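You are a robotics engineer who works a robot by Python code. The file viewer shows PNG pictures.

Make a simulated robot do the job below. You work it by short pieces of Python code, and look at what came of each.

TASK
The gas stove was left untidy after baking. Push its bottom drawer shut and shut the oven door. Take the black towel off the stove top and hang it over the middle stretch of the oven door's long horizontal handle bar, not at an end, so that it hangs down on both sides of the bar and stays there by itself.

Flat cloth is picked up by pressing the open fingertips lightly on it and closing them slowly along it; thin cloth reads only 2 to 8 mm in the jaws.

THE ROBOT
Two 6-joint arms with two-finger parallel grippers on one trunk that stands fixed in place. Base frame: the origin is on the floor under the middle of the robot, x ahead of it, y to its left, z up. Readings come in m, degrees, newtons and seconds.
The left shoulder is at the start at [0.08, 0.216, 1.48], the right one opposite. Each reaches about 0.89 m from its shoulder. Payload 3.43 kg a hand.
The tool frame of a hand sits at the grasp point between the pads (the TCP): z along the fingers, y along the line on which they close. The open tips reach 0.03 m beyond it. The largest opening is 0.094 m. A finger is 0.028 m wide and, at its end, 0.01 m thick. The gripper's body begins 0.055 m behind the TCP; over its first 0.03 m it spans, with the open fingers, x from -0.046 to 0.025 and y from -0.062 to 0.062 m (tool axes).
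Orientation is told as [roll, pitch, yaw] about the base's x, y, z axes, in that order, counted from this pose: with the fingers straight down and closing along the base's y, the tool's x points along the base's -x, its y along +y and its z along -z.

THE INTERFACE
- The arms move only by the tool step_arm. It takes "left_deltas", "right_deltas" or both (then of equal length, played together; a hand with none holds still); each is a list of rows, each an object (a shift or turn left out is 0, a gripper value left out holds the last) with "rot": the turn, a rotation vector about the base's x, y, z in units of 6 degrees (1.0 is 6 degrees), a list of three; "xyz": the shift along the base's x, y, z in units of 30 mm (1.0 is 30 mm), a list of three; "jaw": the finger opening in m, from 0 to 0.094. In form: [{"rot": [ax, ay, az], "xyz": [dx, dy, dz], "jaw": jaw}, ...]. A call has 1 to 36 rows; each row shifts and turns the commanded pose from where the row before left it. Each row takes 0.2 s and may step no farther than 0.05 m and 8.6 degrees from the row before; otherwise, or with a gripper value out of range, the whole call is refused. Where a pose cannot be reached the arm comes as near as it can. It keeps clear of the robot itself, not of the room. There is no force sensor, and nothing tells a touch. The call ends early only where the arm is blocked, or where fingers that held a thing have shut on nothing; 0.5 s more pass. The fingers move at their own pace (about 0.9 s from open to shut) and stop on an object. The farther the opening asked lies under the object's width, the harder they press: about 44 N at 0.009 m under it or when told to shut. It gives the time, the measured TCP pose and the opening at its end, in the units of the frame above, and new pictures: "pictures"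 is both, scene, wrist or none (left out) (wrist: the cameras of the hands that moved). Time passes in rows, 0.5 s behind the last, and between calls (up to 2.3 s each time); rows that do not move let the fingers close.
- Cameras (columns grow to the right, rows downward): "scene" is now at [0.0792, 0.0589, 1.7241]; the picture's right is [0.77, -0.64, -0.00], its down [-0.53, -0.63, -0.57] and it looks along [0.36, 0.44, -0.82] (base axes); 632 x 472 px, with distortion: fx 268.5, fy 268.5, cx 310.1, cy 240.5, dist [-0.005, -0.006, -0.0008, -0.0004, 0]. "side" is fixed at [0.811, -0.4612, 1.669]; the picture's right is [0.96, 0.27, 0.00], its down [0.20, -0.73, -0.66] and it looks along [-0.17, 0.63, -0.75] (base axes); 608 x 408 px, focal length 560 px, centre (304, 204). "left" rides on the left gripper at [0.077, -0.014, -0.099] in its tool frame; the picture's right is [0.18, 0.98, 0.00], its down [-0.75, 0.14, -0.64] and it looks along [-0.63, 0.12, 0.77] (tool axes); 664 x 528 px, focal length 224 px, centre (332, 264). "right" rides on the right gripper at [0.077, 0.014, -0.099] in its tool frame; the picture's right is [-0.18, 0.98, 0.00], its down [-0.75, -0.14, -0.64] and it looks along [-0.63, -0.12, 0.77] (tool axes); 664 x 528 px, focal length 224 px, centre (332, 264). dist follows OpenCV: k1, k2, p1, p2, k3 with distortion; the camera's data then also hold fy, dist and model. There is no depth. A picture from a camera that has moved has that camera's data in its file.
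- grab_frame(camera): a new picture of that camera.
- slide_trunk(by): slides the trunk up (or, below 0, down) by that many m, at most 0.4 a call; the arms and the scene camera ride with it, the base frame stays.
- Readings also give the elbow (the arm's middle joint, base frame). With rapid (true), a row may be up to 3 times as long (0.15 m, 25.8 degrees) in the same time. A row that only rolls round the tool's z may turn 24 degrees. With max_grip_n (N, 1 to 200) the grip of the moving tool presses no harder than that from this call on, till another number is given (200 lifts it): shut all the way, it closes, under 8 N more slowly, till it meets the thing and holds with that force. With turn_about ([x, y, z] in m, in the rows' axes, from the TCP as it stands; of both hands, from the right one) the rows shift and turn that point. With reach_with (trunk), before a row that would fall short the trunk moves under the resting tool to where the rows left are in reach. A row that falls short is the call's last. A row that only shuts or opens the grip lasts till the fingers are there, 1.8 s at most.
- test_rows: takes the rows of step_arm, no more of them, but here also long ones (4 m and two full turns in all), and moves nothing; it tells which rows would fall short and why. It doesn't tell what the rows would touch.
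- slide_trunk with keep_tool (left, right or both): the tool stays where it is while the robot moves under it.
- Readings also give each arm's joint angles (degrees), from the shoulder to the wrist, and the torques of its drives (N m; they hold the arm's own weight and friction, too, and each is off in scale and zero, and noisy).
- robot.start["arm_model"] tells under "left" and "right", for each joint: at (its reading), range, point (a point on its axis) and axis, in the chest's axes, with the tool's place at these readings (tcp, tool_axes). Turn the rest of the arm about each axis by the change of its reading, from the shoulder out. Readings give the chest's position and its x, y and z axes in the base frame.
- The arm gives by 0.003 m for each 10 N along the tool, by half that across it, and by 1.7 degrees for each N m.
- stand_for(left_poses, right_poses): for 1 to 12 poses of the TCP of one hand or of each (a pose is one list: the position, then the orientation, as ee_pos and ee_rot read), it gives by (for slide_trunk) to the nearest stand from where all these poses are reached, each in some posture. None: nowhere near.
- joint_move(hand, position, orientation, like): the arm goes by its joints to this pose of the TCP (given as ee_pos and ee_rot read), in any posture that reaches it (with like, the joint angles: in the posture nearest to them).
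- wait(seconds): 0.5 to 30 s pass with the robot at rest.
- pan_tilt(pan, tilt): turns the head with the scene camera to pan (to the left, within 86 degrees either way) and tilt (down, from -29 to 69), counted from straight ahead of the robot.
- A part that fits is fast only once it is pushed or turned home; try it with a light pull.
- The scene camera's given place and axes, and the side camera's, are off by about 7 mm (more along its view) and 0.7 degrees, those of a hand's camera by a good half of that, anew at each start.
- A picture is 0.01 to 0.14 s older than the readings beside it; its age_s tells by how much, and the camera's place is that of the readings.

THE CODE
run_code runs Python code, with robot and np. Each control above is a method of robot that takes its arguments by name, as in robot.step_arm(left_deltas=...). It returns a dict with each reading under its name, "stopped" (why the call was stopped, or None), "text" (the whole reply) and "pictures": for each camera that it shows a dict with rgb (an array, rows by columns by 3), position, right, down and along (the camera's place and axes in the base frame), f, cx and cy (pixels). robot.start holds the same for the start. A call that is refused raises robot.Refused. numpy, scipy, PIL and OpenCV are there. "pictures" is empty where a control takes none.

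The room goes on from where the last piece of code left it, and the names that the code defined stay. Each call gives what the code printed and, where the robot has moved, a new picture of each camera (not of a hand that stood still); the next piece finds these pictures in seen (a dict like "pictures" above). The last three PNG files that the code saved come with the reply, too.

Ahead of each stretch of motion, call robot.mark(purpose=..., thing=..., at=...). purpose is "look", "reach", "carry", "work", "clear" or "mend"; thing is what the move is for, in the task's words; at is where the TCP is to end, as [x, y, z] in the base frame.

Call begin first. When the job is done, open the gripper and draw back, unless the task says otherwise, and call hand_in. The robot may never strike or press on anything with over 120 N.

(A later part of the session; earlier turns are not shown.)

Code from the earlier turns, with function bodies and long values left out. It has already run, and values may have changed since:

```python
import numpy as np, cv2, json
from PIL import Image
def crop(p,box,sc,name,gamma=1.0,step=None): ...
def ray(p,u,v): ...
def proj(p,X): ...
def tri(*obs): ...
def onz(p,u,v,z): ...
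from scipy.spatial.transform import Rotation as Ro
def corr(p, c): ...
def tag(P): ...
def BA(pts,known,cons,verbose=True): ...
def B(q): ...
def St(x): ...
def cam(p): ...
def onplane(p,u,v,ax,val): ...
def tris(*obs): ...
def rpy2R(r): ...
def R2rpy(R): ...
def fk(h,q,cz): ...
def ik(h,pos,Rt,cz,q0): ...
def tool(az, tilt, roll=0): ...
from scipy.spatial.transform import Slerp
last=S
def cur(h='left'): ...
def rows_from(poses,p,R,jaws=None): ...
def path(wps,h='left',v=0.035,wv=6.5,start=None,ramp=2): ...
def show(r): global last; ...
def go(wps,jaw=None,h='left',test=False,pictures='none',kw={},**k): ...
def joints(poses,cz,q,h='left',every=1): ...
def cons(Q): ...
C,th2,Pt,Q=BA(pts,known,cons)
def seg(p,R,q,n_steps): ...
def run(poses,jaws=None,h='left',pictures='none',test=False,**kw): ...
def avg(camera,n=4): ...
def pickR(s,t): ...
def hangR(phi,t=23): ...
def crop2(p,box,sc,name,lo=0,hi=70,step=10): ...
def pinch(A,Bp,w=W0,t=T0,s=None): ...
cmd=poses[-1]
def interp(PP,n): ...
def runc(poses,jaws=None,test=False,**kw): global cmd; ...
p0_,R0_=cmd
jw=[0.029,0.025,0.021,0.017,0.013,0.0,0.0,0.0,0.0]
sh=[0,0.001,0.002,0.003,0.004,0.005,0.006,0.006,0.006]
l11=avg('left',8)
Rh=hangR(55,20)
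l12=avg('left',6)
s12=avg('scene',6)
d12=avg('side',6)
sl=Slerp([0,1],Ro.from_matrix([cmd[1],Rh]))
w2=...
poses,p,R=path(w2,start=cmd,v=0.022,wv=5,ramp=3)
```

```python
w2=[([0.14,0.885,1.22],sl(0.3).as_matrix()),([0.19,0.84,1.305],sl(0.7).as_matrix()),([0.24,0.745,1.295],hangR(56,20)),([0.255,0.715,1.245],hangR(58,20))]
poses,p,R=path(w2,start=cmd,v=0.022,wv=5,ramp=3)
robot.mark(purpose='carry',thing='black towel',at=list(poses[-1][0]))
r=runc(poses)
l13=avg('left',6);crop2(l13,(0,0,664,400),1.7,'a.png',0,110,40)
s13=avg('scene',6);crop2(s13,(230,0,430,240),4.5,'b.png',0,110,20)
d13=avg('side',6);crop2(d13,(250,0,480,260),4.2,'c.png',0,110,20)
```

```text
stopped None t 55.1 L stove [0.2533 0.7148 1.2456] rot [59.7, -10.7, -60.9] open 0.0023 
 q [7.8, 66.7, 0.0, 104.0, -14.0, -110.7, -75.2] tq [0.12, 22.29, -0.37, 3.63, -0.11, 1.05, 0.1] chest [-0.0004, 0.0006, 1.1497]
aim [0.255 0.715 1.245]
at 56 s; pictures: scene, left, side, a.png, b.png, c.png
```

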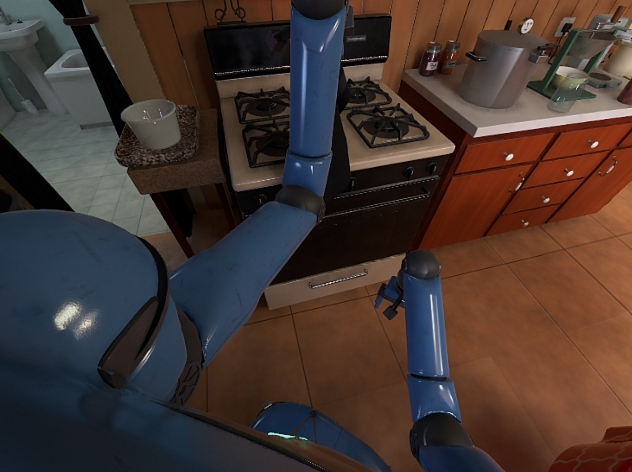

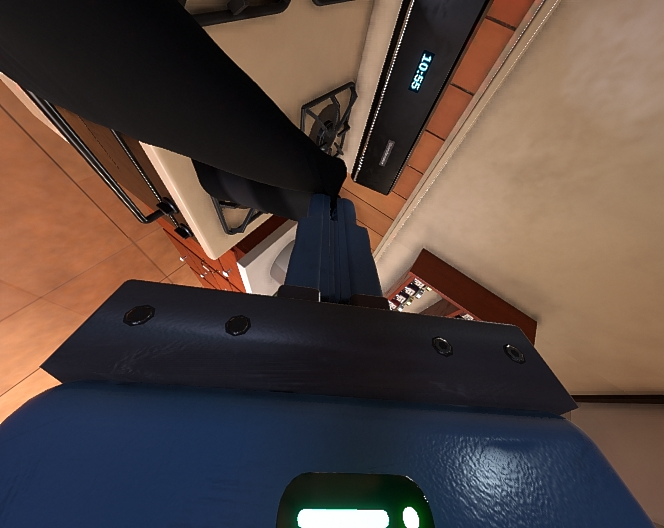

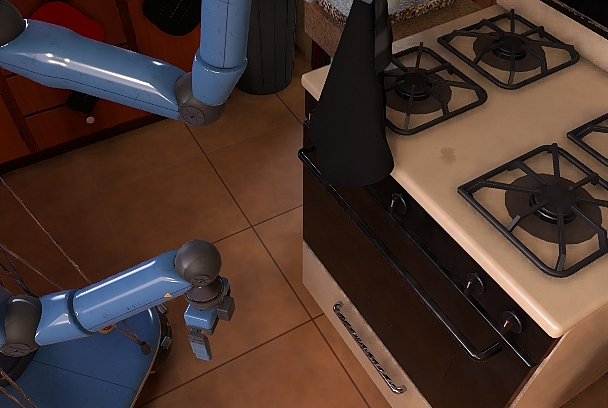

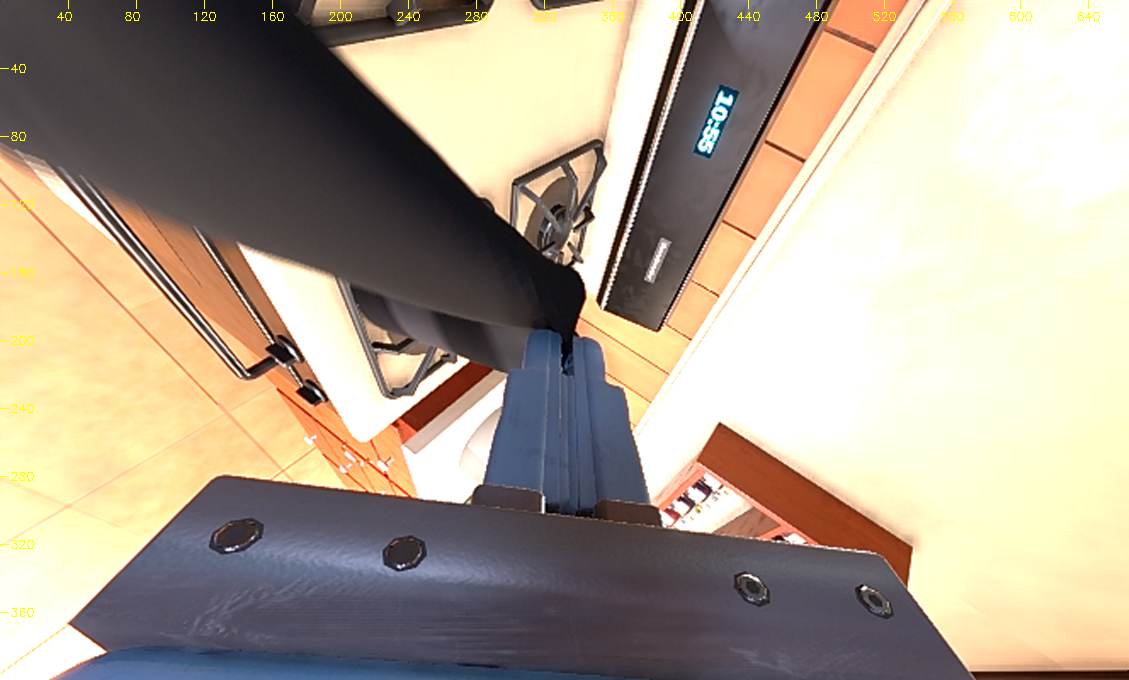

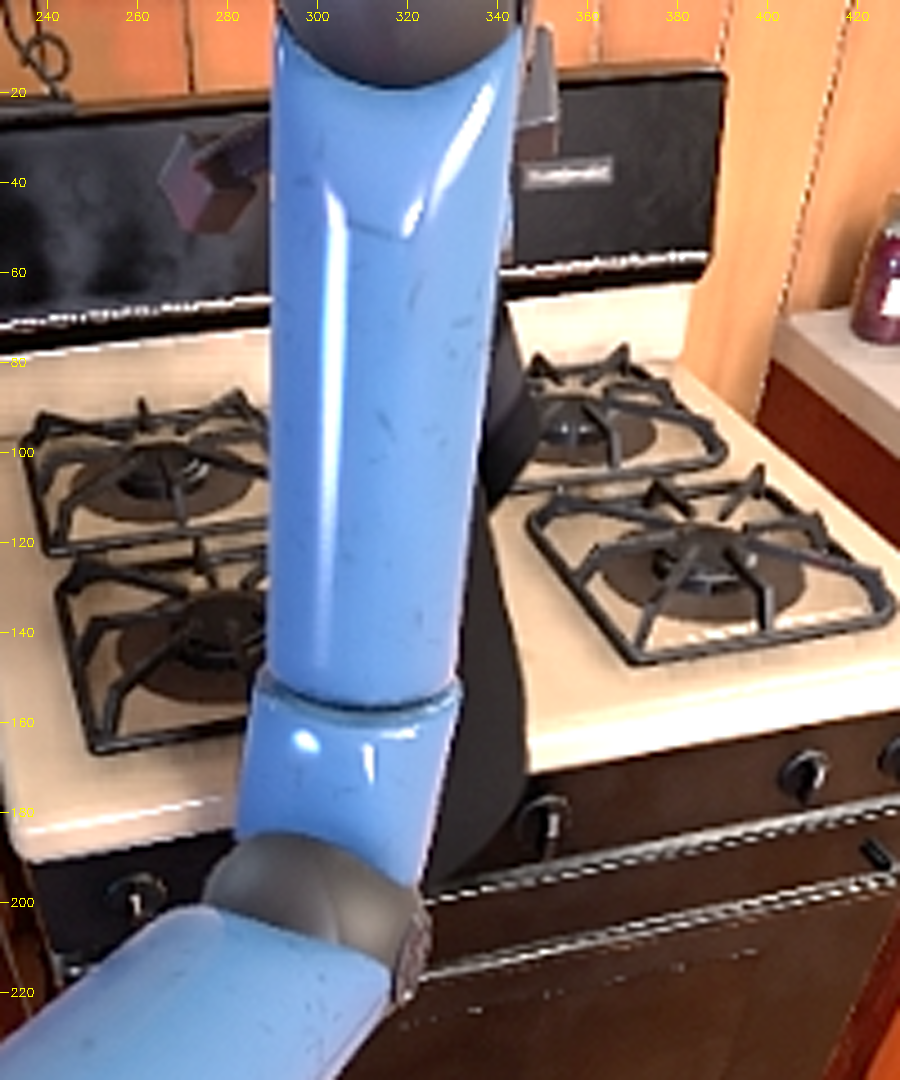

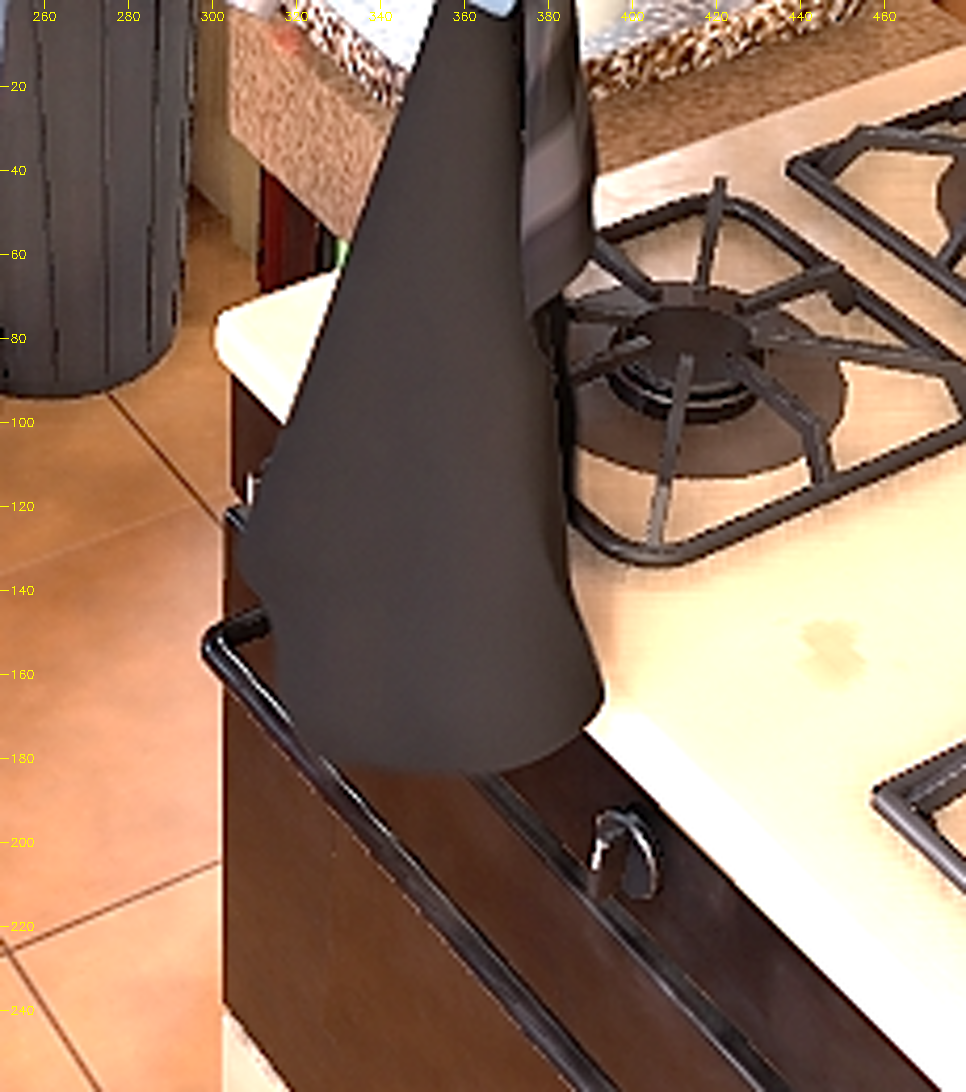

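```python
r13=avg('right',6);crop(r13,(0,0,664,528),1.6,'a.png',0.5,40)
d13b=avg('side',10);crop2(d13b,(290,0,420,200),5.4,'b.png',10,45,10)
l13=avg('left',10);crop2(l13,(0,0,380,260),3,'c.png',0,45,20)
for px in [(306,131),(314,150),(326,176),(350,184),(375,181),(393,166)]: print(px,onplane(d13,*px,2,0.89),onplane(d13,*px,2,0.95))
for px in [(347,170),(343,184),(325,197)]: print(px,onplane(s13,*px,2,0.89),onplane(s13,*px,2,0.95))
print(tris((d13,385,68),(s13,343,105),(l13,207,197)))
```

```text
(306, 131) [0.154 0.691 0.89 ] [0.2121 0.6553 0.95  ]
(314, 150) [0.2112 0.6749 0.89  ] [0.2649 0.6404 0.95  ]
(326, 176) [0.2848 0.6562 0.89  ] [0.3327 0.6231 0.95  ]
(350, 184) [0.3261 0.6837 0.89  ] [0.3709 0.6485 0.95  ]
(375, 181) [0.3444 0.7289 0.89  ] [0.3877 0.6902 0.95  ]
(393, 166) [0.3298 0.7829 0.89  ] [0.3743 0.74   0.95  ]
(347, 170) [0.3476 0.7602 0.89  ] [0.3125 0.6829 0.95  ]
(343, 184) [0.3115 0.6978 0.89  ] [0.2806 0.6278 0.95  ]
(325, 197) [0.2419 0.6566 0.89  ] [0.2191 0.5915 0.95  ]
(array([0.3125, 0.7345, 1.1163]), [0.011, 0.0123, 0.0104])
at 60 s; pictures: a.png, b.png, c.png
```

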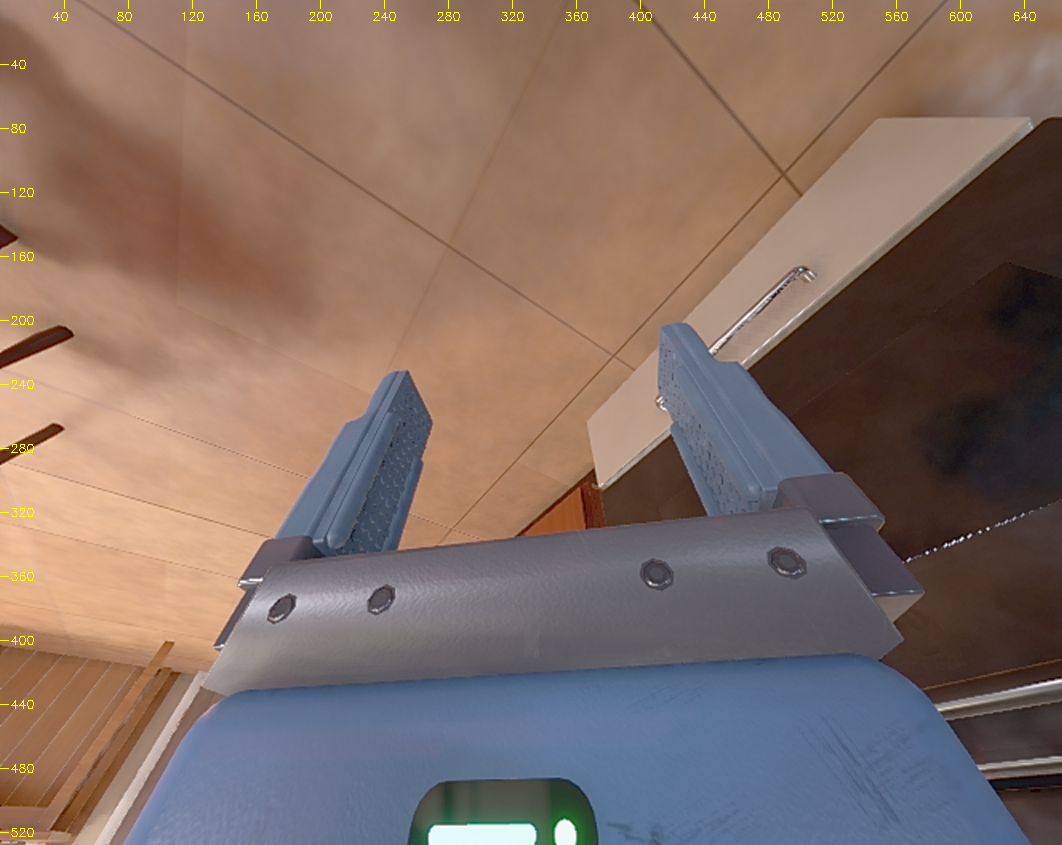

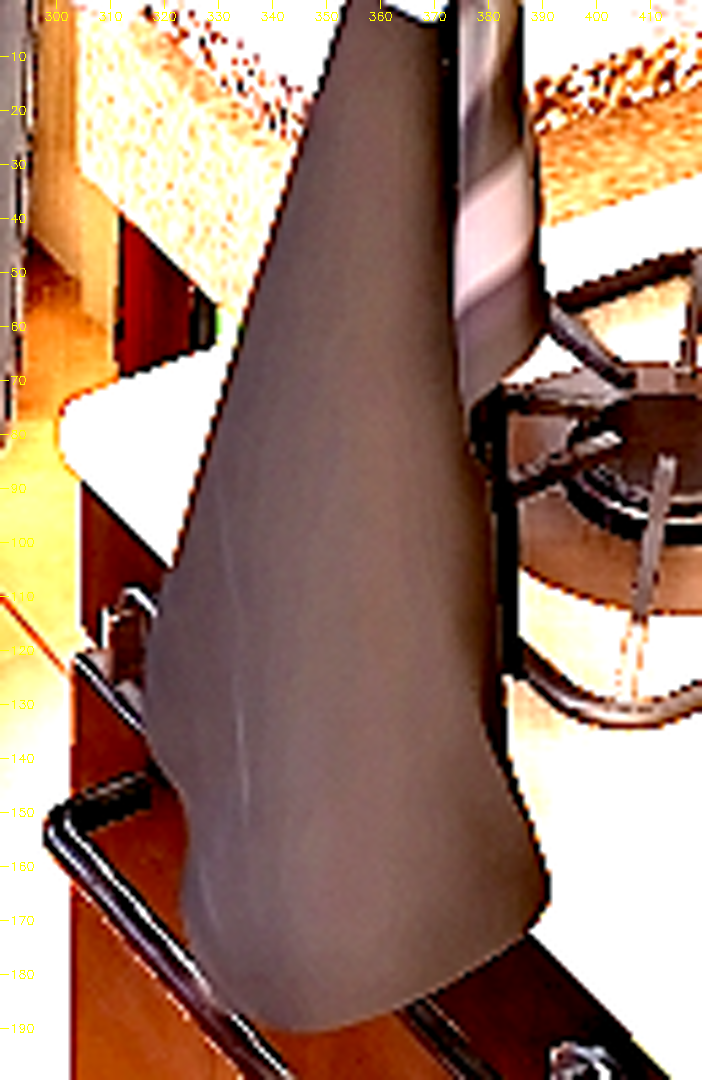

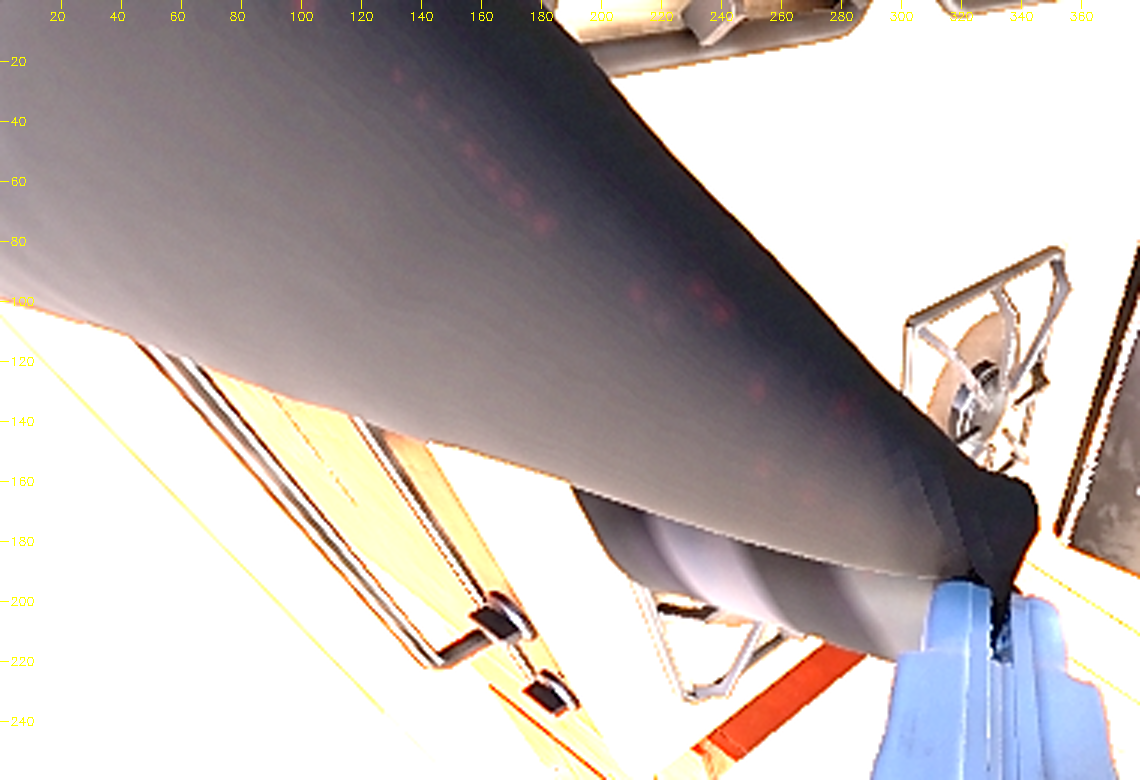

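```python
Rr=tool(-25,78)
posesR,p,R=path([([0.55,0.41,0.86],Rr)],h='right',wv=7)
rowsR=rows_from(posesR,p,R);print(len(rowsR),robot.test_rows(right_deltas=rowsR)['text'])
q=joints(posesR,1.149,last['right_joint angles'],h='right',every=3)
```

```text
17 every row is in reach
0 [0.366 0.359 0.715] [ -27.   23.    0.   90.    0. -111.   26.] 0.0 elb [0.26 0.06 0.83] wr [0.36 0.35 0.92]
3 [0.4   0.368 0.741] [ -22.   20.    0.   99.    6. -103.   12.] 0.0 elb [0.27 0.04 0.82] wr [0.39 0.31 0.94]
6 [0.437 0.379 0.771] [-14.  18.   0. 103.  18. -92.  -5.] 0.0 elb [0.28 0.02 0.81] wr [0.44 0.27 0.94]
9 [0.475 0.389 0.801] [ -6.  18.   0. 100.  35. -83. -25.] 0.0 elb [0.3  0.01 0.82] wr [0.5  0.24 0.94]
12 [0.512 0.4   0.83 ] [  1.  23.   0.  90.  55. -79. -48.] 0.0 elb [0.34 0.02 0.83] wr [0.56 0.22 0.92]
15 [0.546 0.409 0.857] [  5.  31.   0.  74.  73. -80. -71.] 0.0 elb [0.38 0.03 0.86] wr [0.63 0.23 0.9 ]
16 [0.55 0.41 0.86] [  6.  32.   0.  72.  75. -81. -74.] 0.0 elb [0.38 0.03 0.86] wr [0.63 0.23 0.9 ]
at 62 s; pictures: scene, side
```

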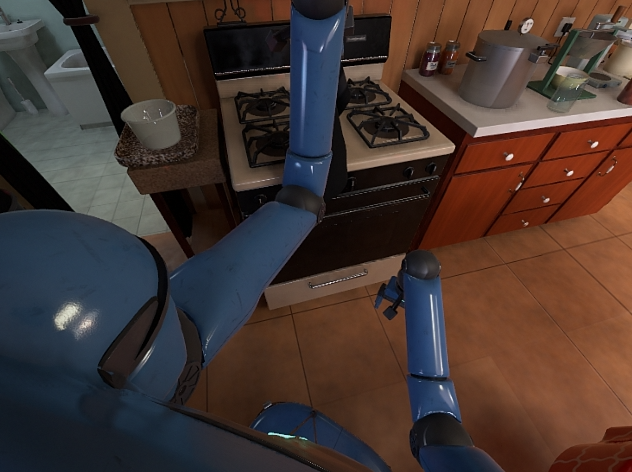

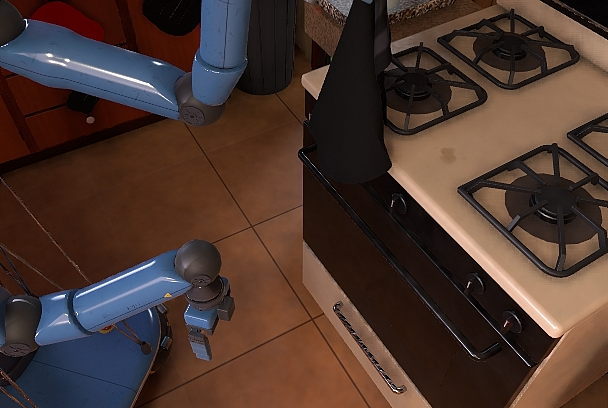

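```python
robot.mark(purpose='look',thing='black towel and the gap behind the handle bar',at=list(posesR[-1][0]))
r=robot.step_arm(right_deltas=rowsR);show(r);cmdR=posesR[-1]
def snap(c):
    p=robot.grab_frame(camera=c)['pictures'][c];p['name']=c;return p
def flip(p):
    q=dict(p);H,W=p['rgb'].shape[:2];c=cam(p)
    q.update(rgb=p['rgb'][::-1,::-1].copy(),right=-c['right'],down=-c['down'],along=c['along'],position=c['position'],cx=W-1-p['cx'],cy=H-1-p['cy'],name='id');return q
C['id']=np.zeros(6)
r14=flip(snap('right'));d14=snap('side');s14=snap('scene')
crop(r14,(150,180,500,480),3.4,'a.png',0.45,20)
crop2(d14,(270,0,440,220),4.6,'b.png',0,70,10)
```

```text
stopped None t 65.9 L stove [0.2534 0.7147 1.2456] rot [59.7, -10.7, -60.9] open 0.0023 
 q [7.8, 66.8, 0.0, 103.9, -14.0, -110.7, -75.2] tq [0.31, 22.29, -0.05, 3.54, 0.03, 1.11, 0.12] chest [-0.0004, 0.0005, 1.1497]
at 66 s; pictures: scene, right, side, a.png, b.png
```

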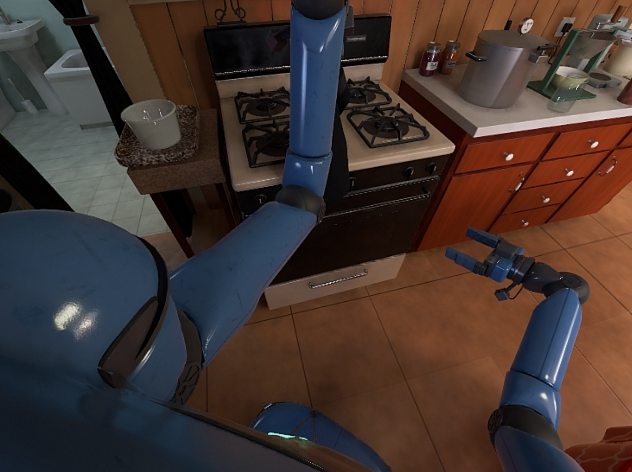

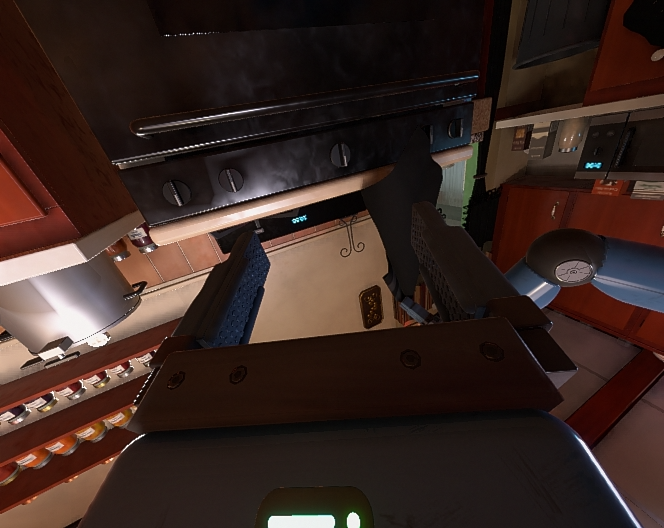

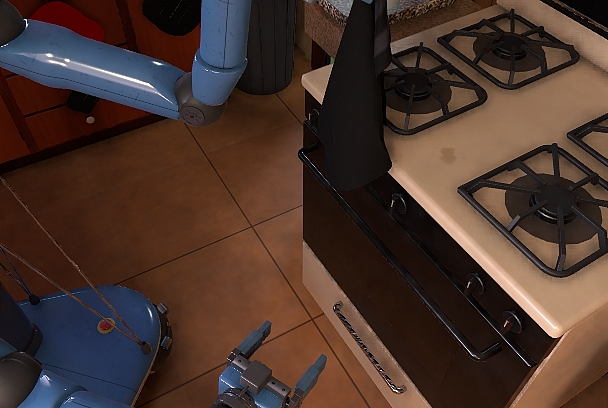

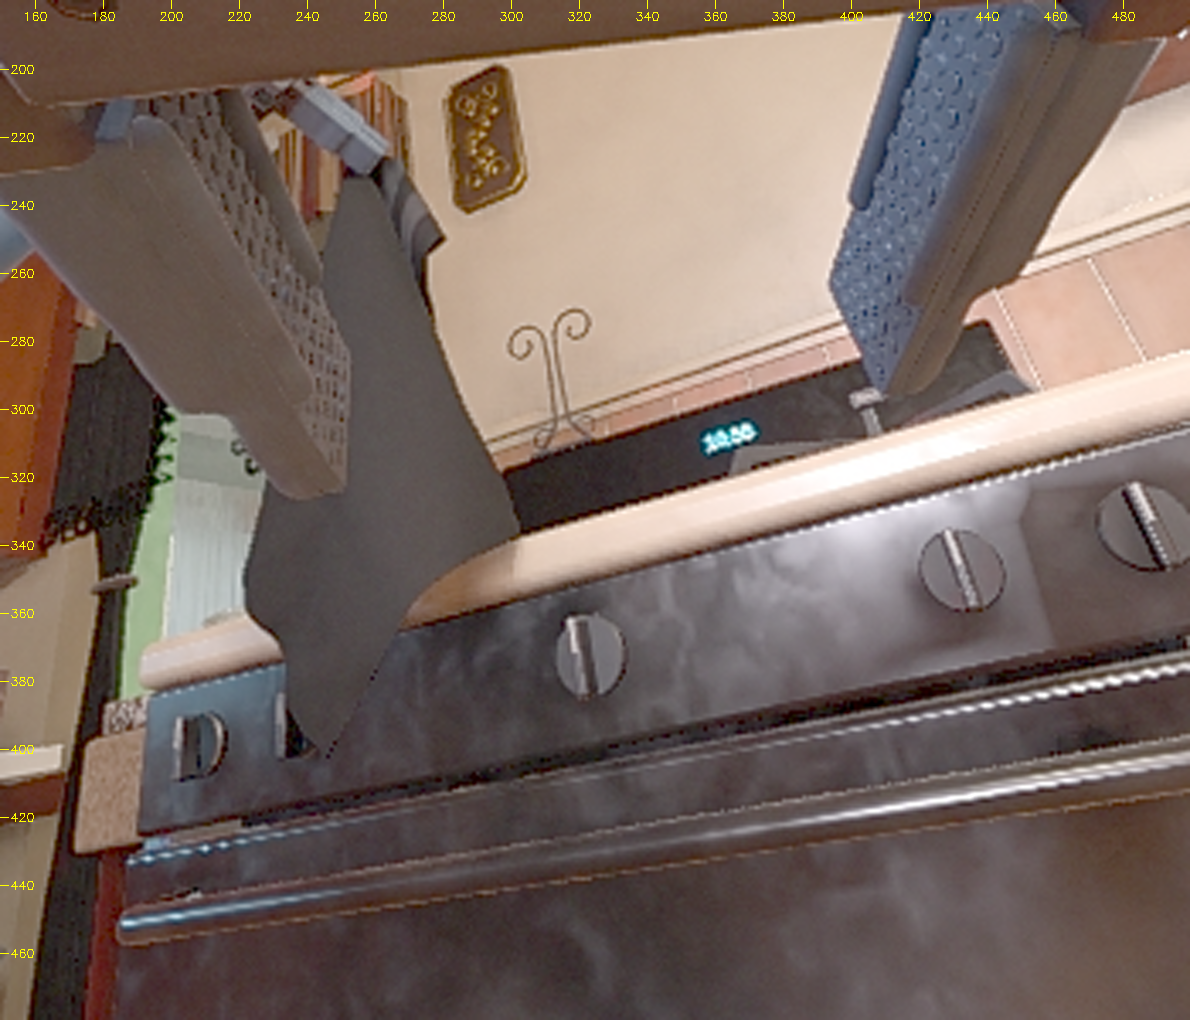

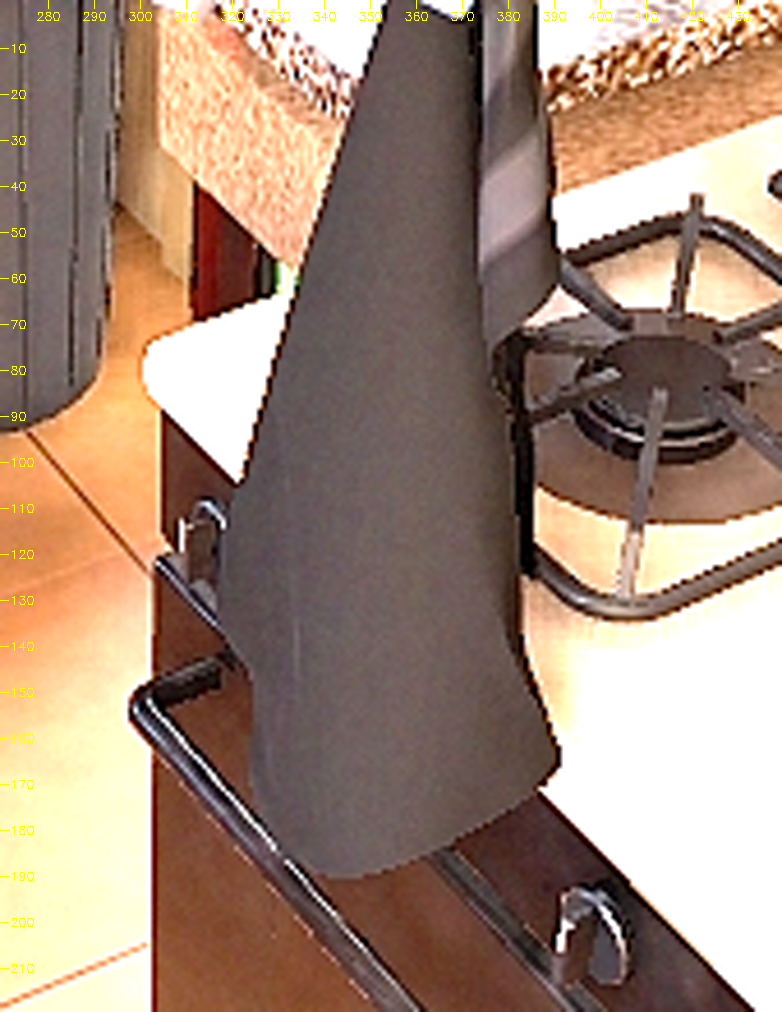

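```python
def epi(p,px,q,img,box,sc,ws=np.arange(0.62,0.83,0.02),col=(255,0,0)):
    for w in ws:
        X=onplane(p,*px,1,w);uv=proj(cam(q),B(X))[0];c=(int((uv[0]-box[0]+.5)*sc),int((uv[1]-box[1]+.5)*sc))
        cv2.circle(img,c,2,col,-1);cv2.putText(img,'%d'%round(w*100),(c[0]+3,c[1]),0,0.35,col,1)
box=(270,60,440,230);crop2(d14,box,6,'a.png',0,70,10);im=np.array(Image.open('a.png'))
for px,col in [((246,402),(255,0,0)),((260,378),(0,255,0)),((272,356),(0,255,255)),((287,343),(255,0,255)),((303,336),(255,255,0)),((222,352),(80,160,255)),((232,370),(255,160,60))]:
    epi(r14,px,d14,im,box,6,col=col);print(px,[onplane(r14,*px,1,w).round(3) for w in (0.66,0.70,0.74,0.78)])
Image.fromarray(im).save('a.png')
print([proj(r14,B(x)) for x in ([0.3716,0.7755,0.8258],[0.0616,0.7315,0.734],[0.1514,0.7752,0.825])])
r14a=flip(avg('right',3));crop2(r14a,(200,210,330,420),5.2,'b.png',0,60,10)
```

```text
(246, 402) [array([0.282, 0.66 , 0.803]), array([0.247, 0.7  , 0.802]), array([0.212, 0.74 , 0.802]), array([0.177, 0.78 , 0.802])]
(260, 378) [array([0.312, 0.66 , 0.834]), array([0.28 , 0.7  , 0.837]), array([0.249, 0.74 , 0.84 ]), array([0.217, 0.78 , 0.843])]
(272, 356) [array([0.339, 0.66 , 0.864]), array([0.31, 0.7 , 0.87]), array([0.282, 0.74 , 0.877]), array([0.253, 0.78 , 0.883])]
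(287, 343) [array([0.37 , 0.66 , 0.878]), array([0.346, 0.7  , 0.886]), array([0.321, 0.74 , 0.894]), array([0.296, 0.78 , 0.903])]
(303, 336) [array([0.403, 0.66 , 0.882]), array([0.382, 0.7  , 0.891]), array([0.36 , 0.74 , 0.899]), array([0.339, 0.78 , 0.908])]
(222, 352) [array([0.226, 0.66 , 0.894]), array([0.184, 0.7  , 0.905]), array([0.143, 0.74 , 0.915]), array([0.101, 0.78 , 0.925])]
(232, 370) [array([0.251, 0.66 , 0.858]), array([0.212, 0.7  , 0.864]), array([0.174, 0.74 , 0.87 ]), array([0.135, 0.78 , 0.876])]
[array([[320.7646, 372.7972]]), array([[184.6499, 452.9735]]), array([[235.4891, 392.4829]])]
at 66 s; pictures: a.png, b.png
```

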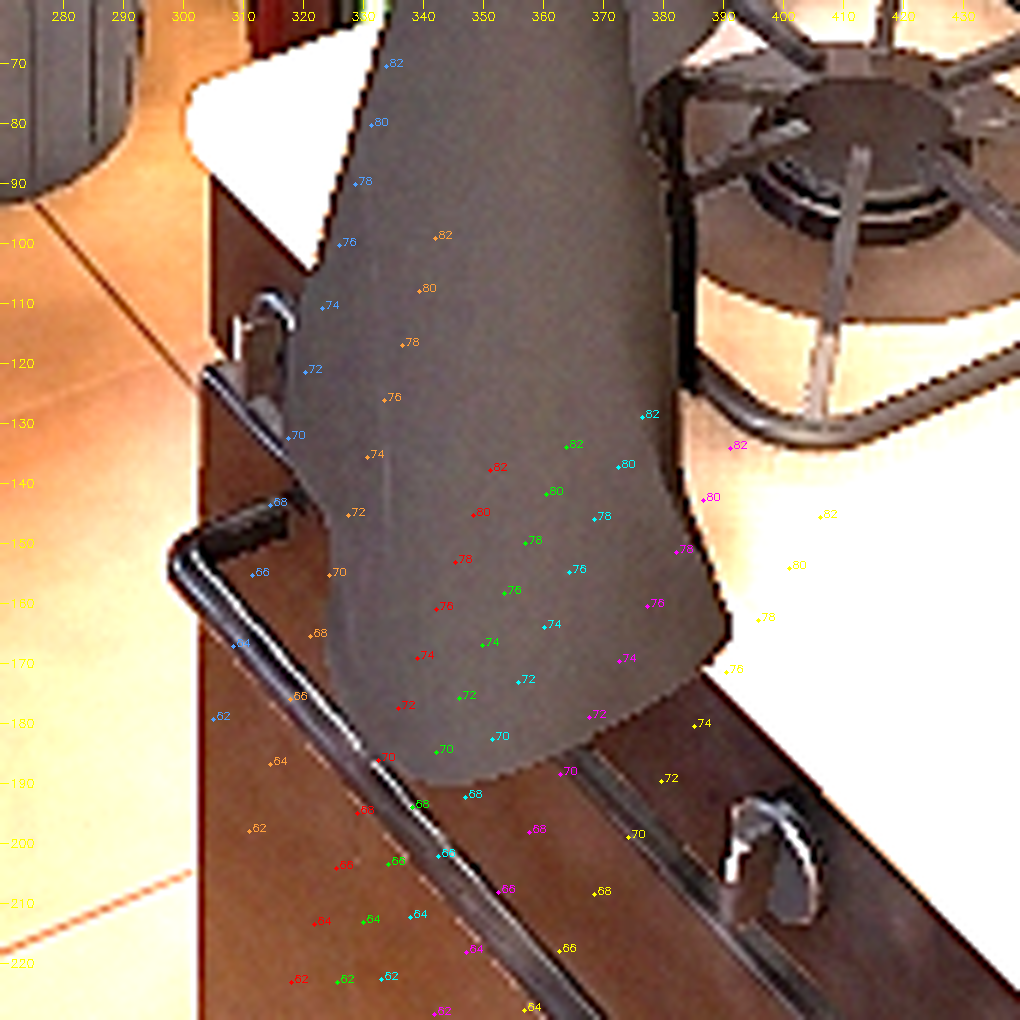

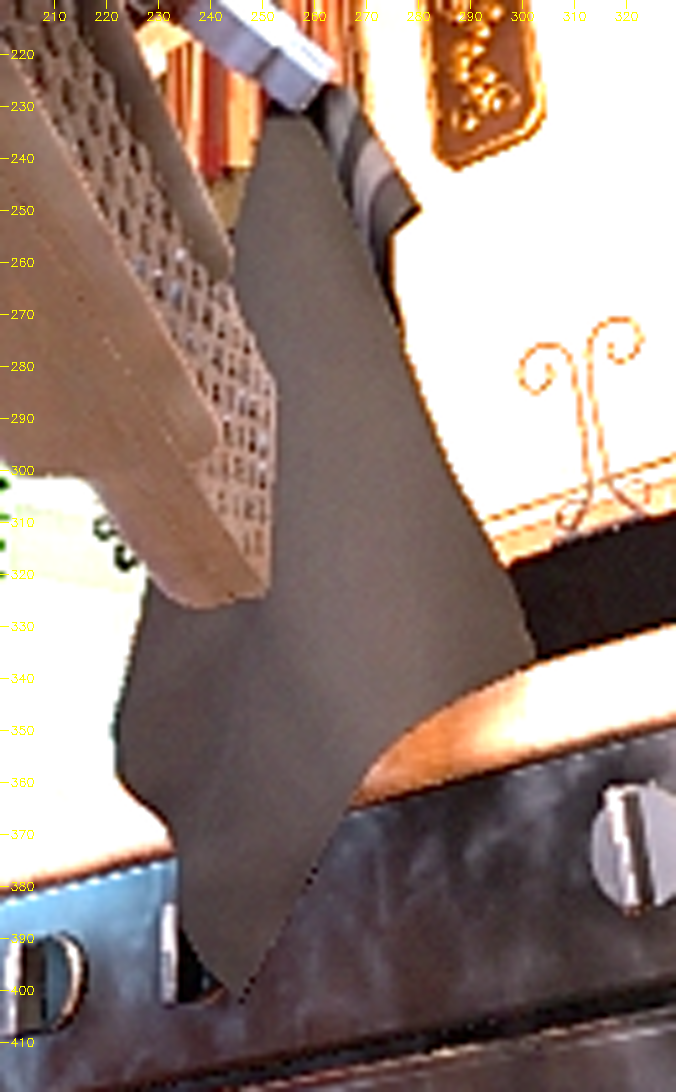

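```python
def look():
    global rr,dd,ss,ll
    rr=flip(avg('right',2));dd=avg('side',2);ss=snap('scene');ll=snap('left')
    crop2(rr,(170,220,400,527),3.8,'a.png',0,70,20)
    crop2(dd,(270,0,470,270),4,'b.png',0,70,20)
    crop2(ll,(0,0,480,320),2.2,'c.png',0,90,40)
w2=[([0.255,0.70,1.215],hangR(58,20)),([0.255,0.725,1.198],hangR(57,20)),([0.255,0.82,1.19],hangR(50,20))]
poses,p,R=path(w2,start=cmd,v=0.014,wv=5,ramp=2)
robot.mark(purpose='carry',thing='black towel',at=list(poses[-1][0]))
r=runc(poses);look()
```

```text
stopped None t 69.1 L stove [0.2558 0.8186 1.1909] rot [52.2, -12.8, -59.4] open 0.0023 
 q [15.8, 68.8, 0.0, 82.7, -4.0, -98.3, -71.5] tq [0.64, 24.71, -0.12, 5.7, 0.07, 1.03, 0.11] chest [-0.0004, 0.0005, 1.1497]
aim [0.255 0.82  1.19 ]
at 69 s; pictures: scene, left, side, a.png, b.png, c.png
```

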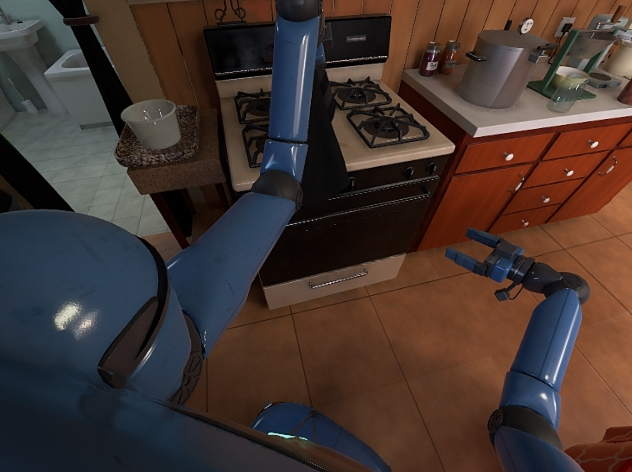

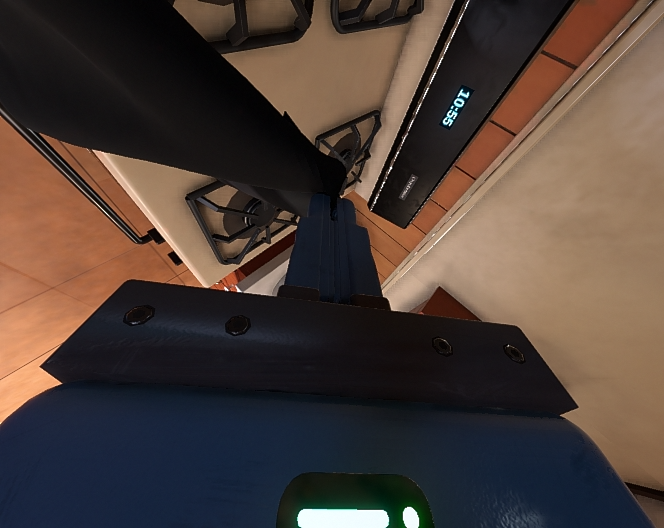

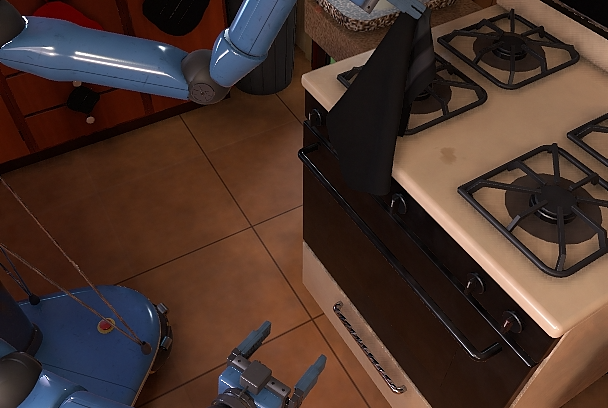

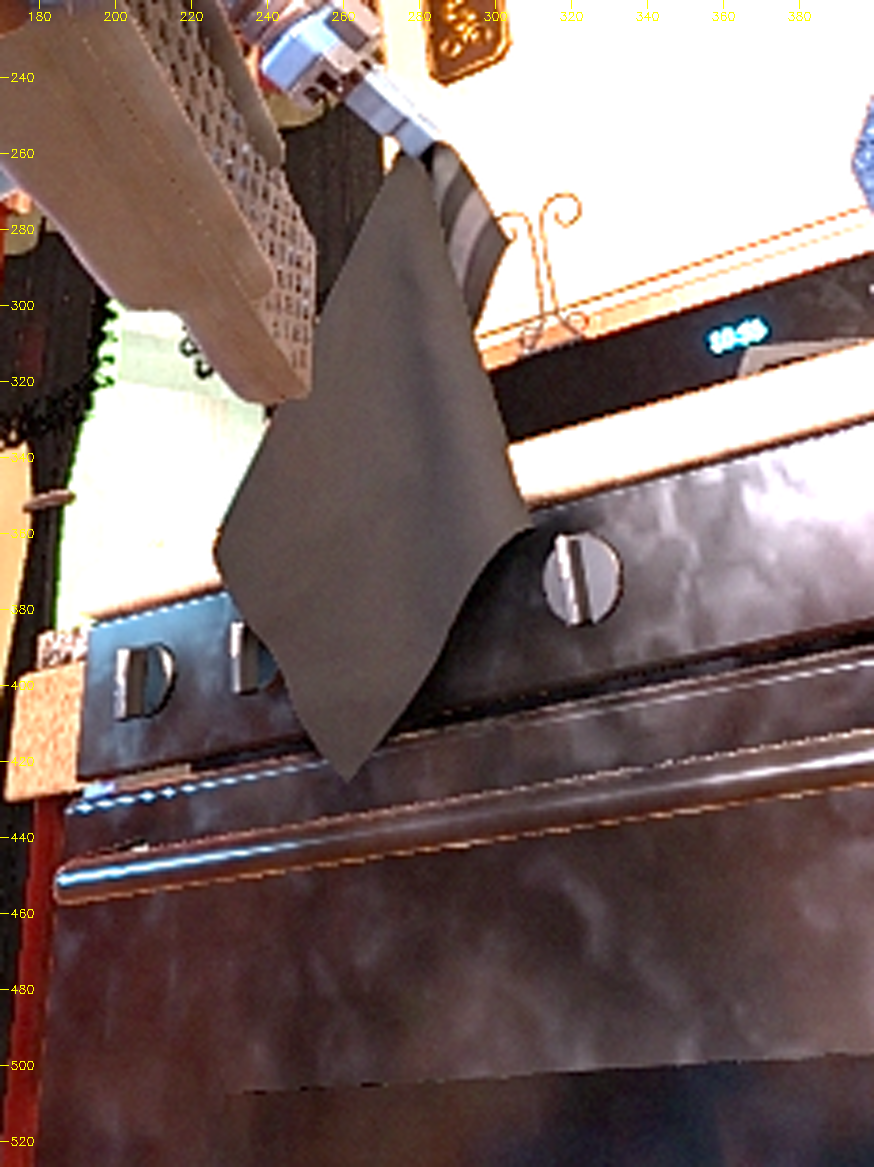

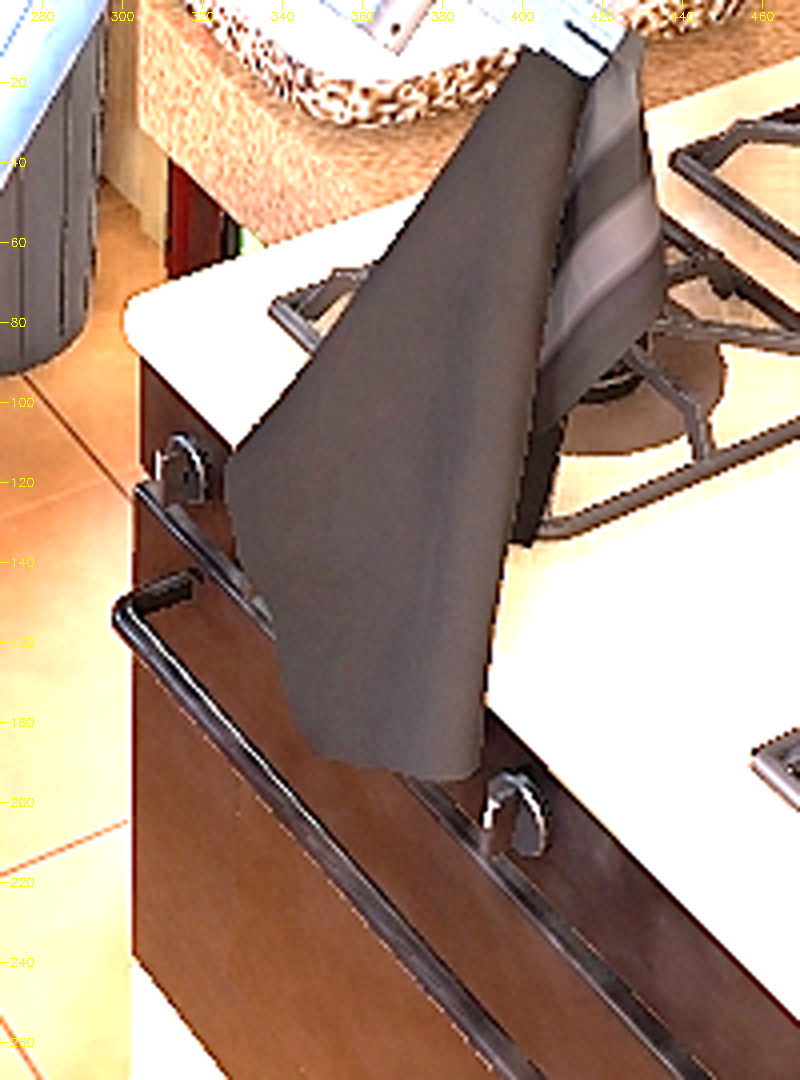

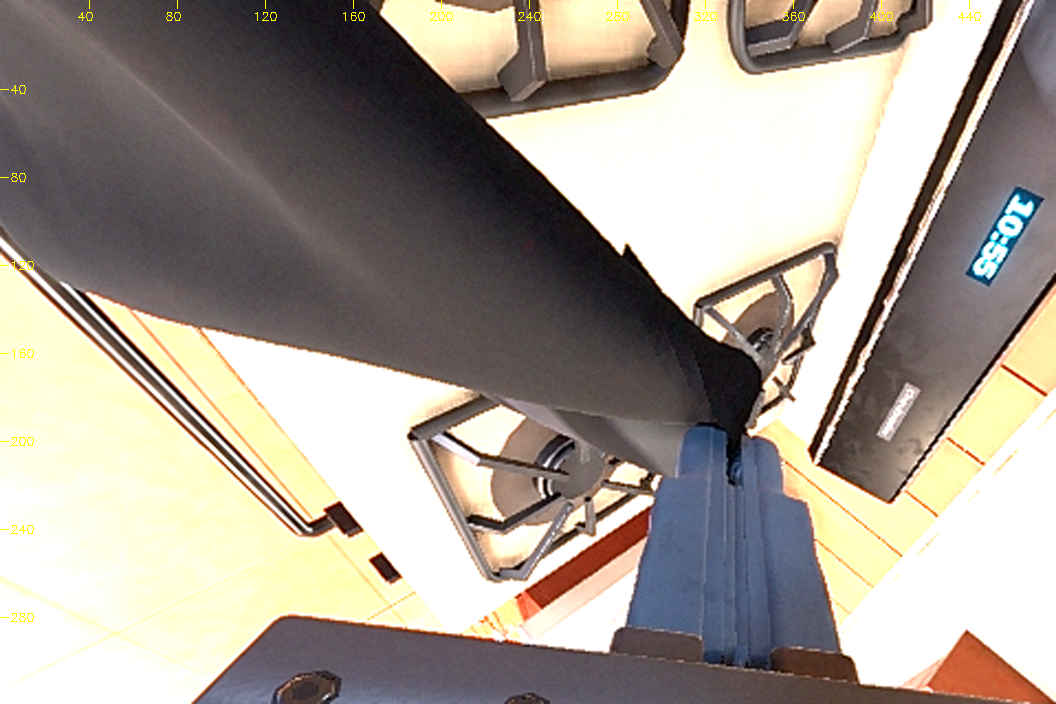

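```python
print('tip',tris((rr,261,425),(dd,348.5,188)),'right',tris((rr,309,358),(dd,389,191)),'left',tris((rr,226.5,365),(dd,326,117)))
box=(290,80,430,230);crop2(dd,box,7,'a.png',0,60,10);im=np.array(Image.open('a.png'))
for px,col in [((261,425),(255,0,0)),((280,400),(0,255,0)),((292,376),(0,255,255)),((309,358),(255,255,0)),((235,380),(80,160,255)),((248,403),(255,160,60))]:
    epi(rr,px,dd,im,box,7,ws=np.arange(0.70,0.79,0.02),col=col)
Image.fromarray(im).save('a.png')
crop2(ss,(270,130,370,230),9,'b.png',0,60,10)
```

```text
tip (array([0.2359, 0.7515, 0.7578]), [0.0001, 0.0001]) right (array([0.3573, 0.7572, 0.8577]), [0.0001, 0.0001]) left (array([0.1379, 0.7538, 0.8878]), [0.0026, 0.0026])
at 69 s; pictures: a.png, b.png
```

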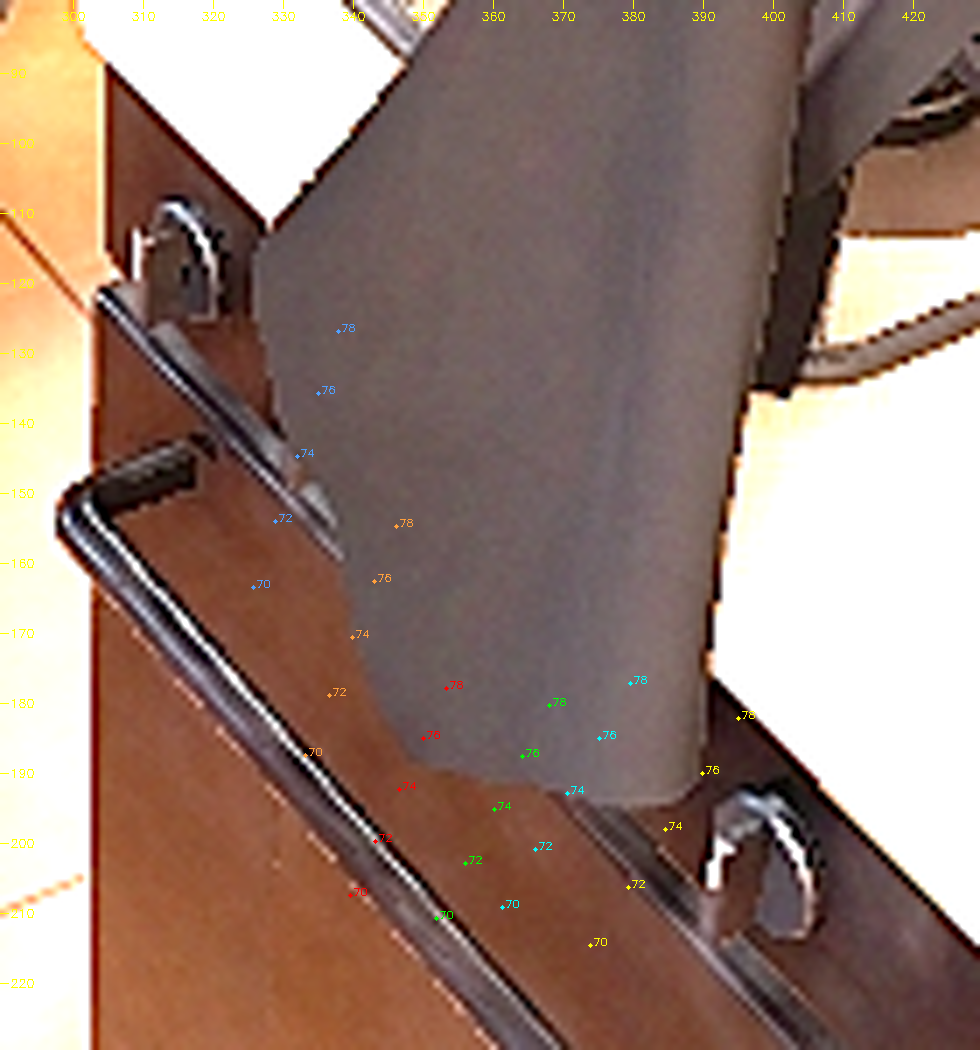

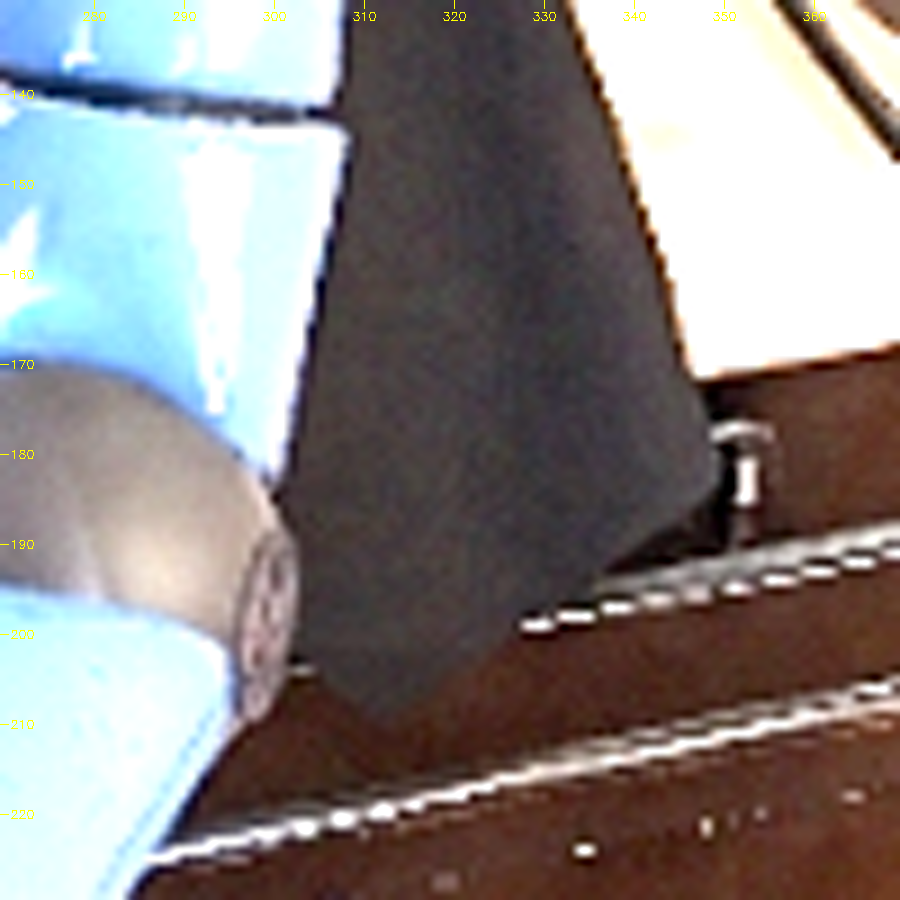

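```python
w2=[([0.262,0.815,1.09],hangR(45,20))]
poses,p,R=path(w2,start=cmd,v=0.014,wv=5,ramp=2)
robot.mark(purpose='carry',thing='black towel',at=list(poses[-1][0]))
r=runc(poses);look()
```

```text
stopped None t 71.5 L stove [0.2625 0.8132 1.0886] rot [47.3, -14.0, -58.2] open 0.0023 
 q [15.5, 58.2, 0.0, 85.9, -2.7, -95.2, -69.1] tq [-0.21, 24.52, -0.14, 5.85, -0.09, 0.94, 0.21] chest [-0.0003, 0.0004, 1.1497]
aim [0.262 0.815 1.09 ]
at 72 s; pictures: scene, left, side, a.png, b.png, c.png
```

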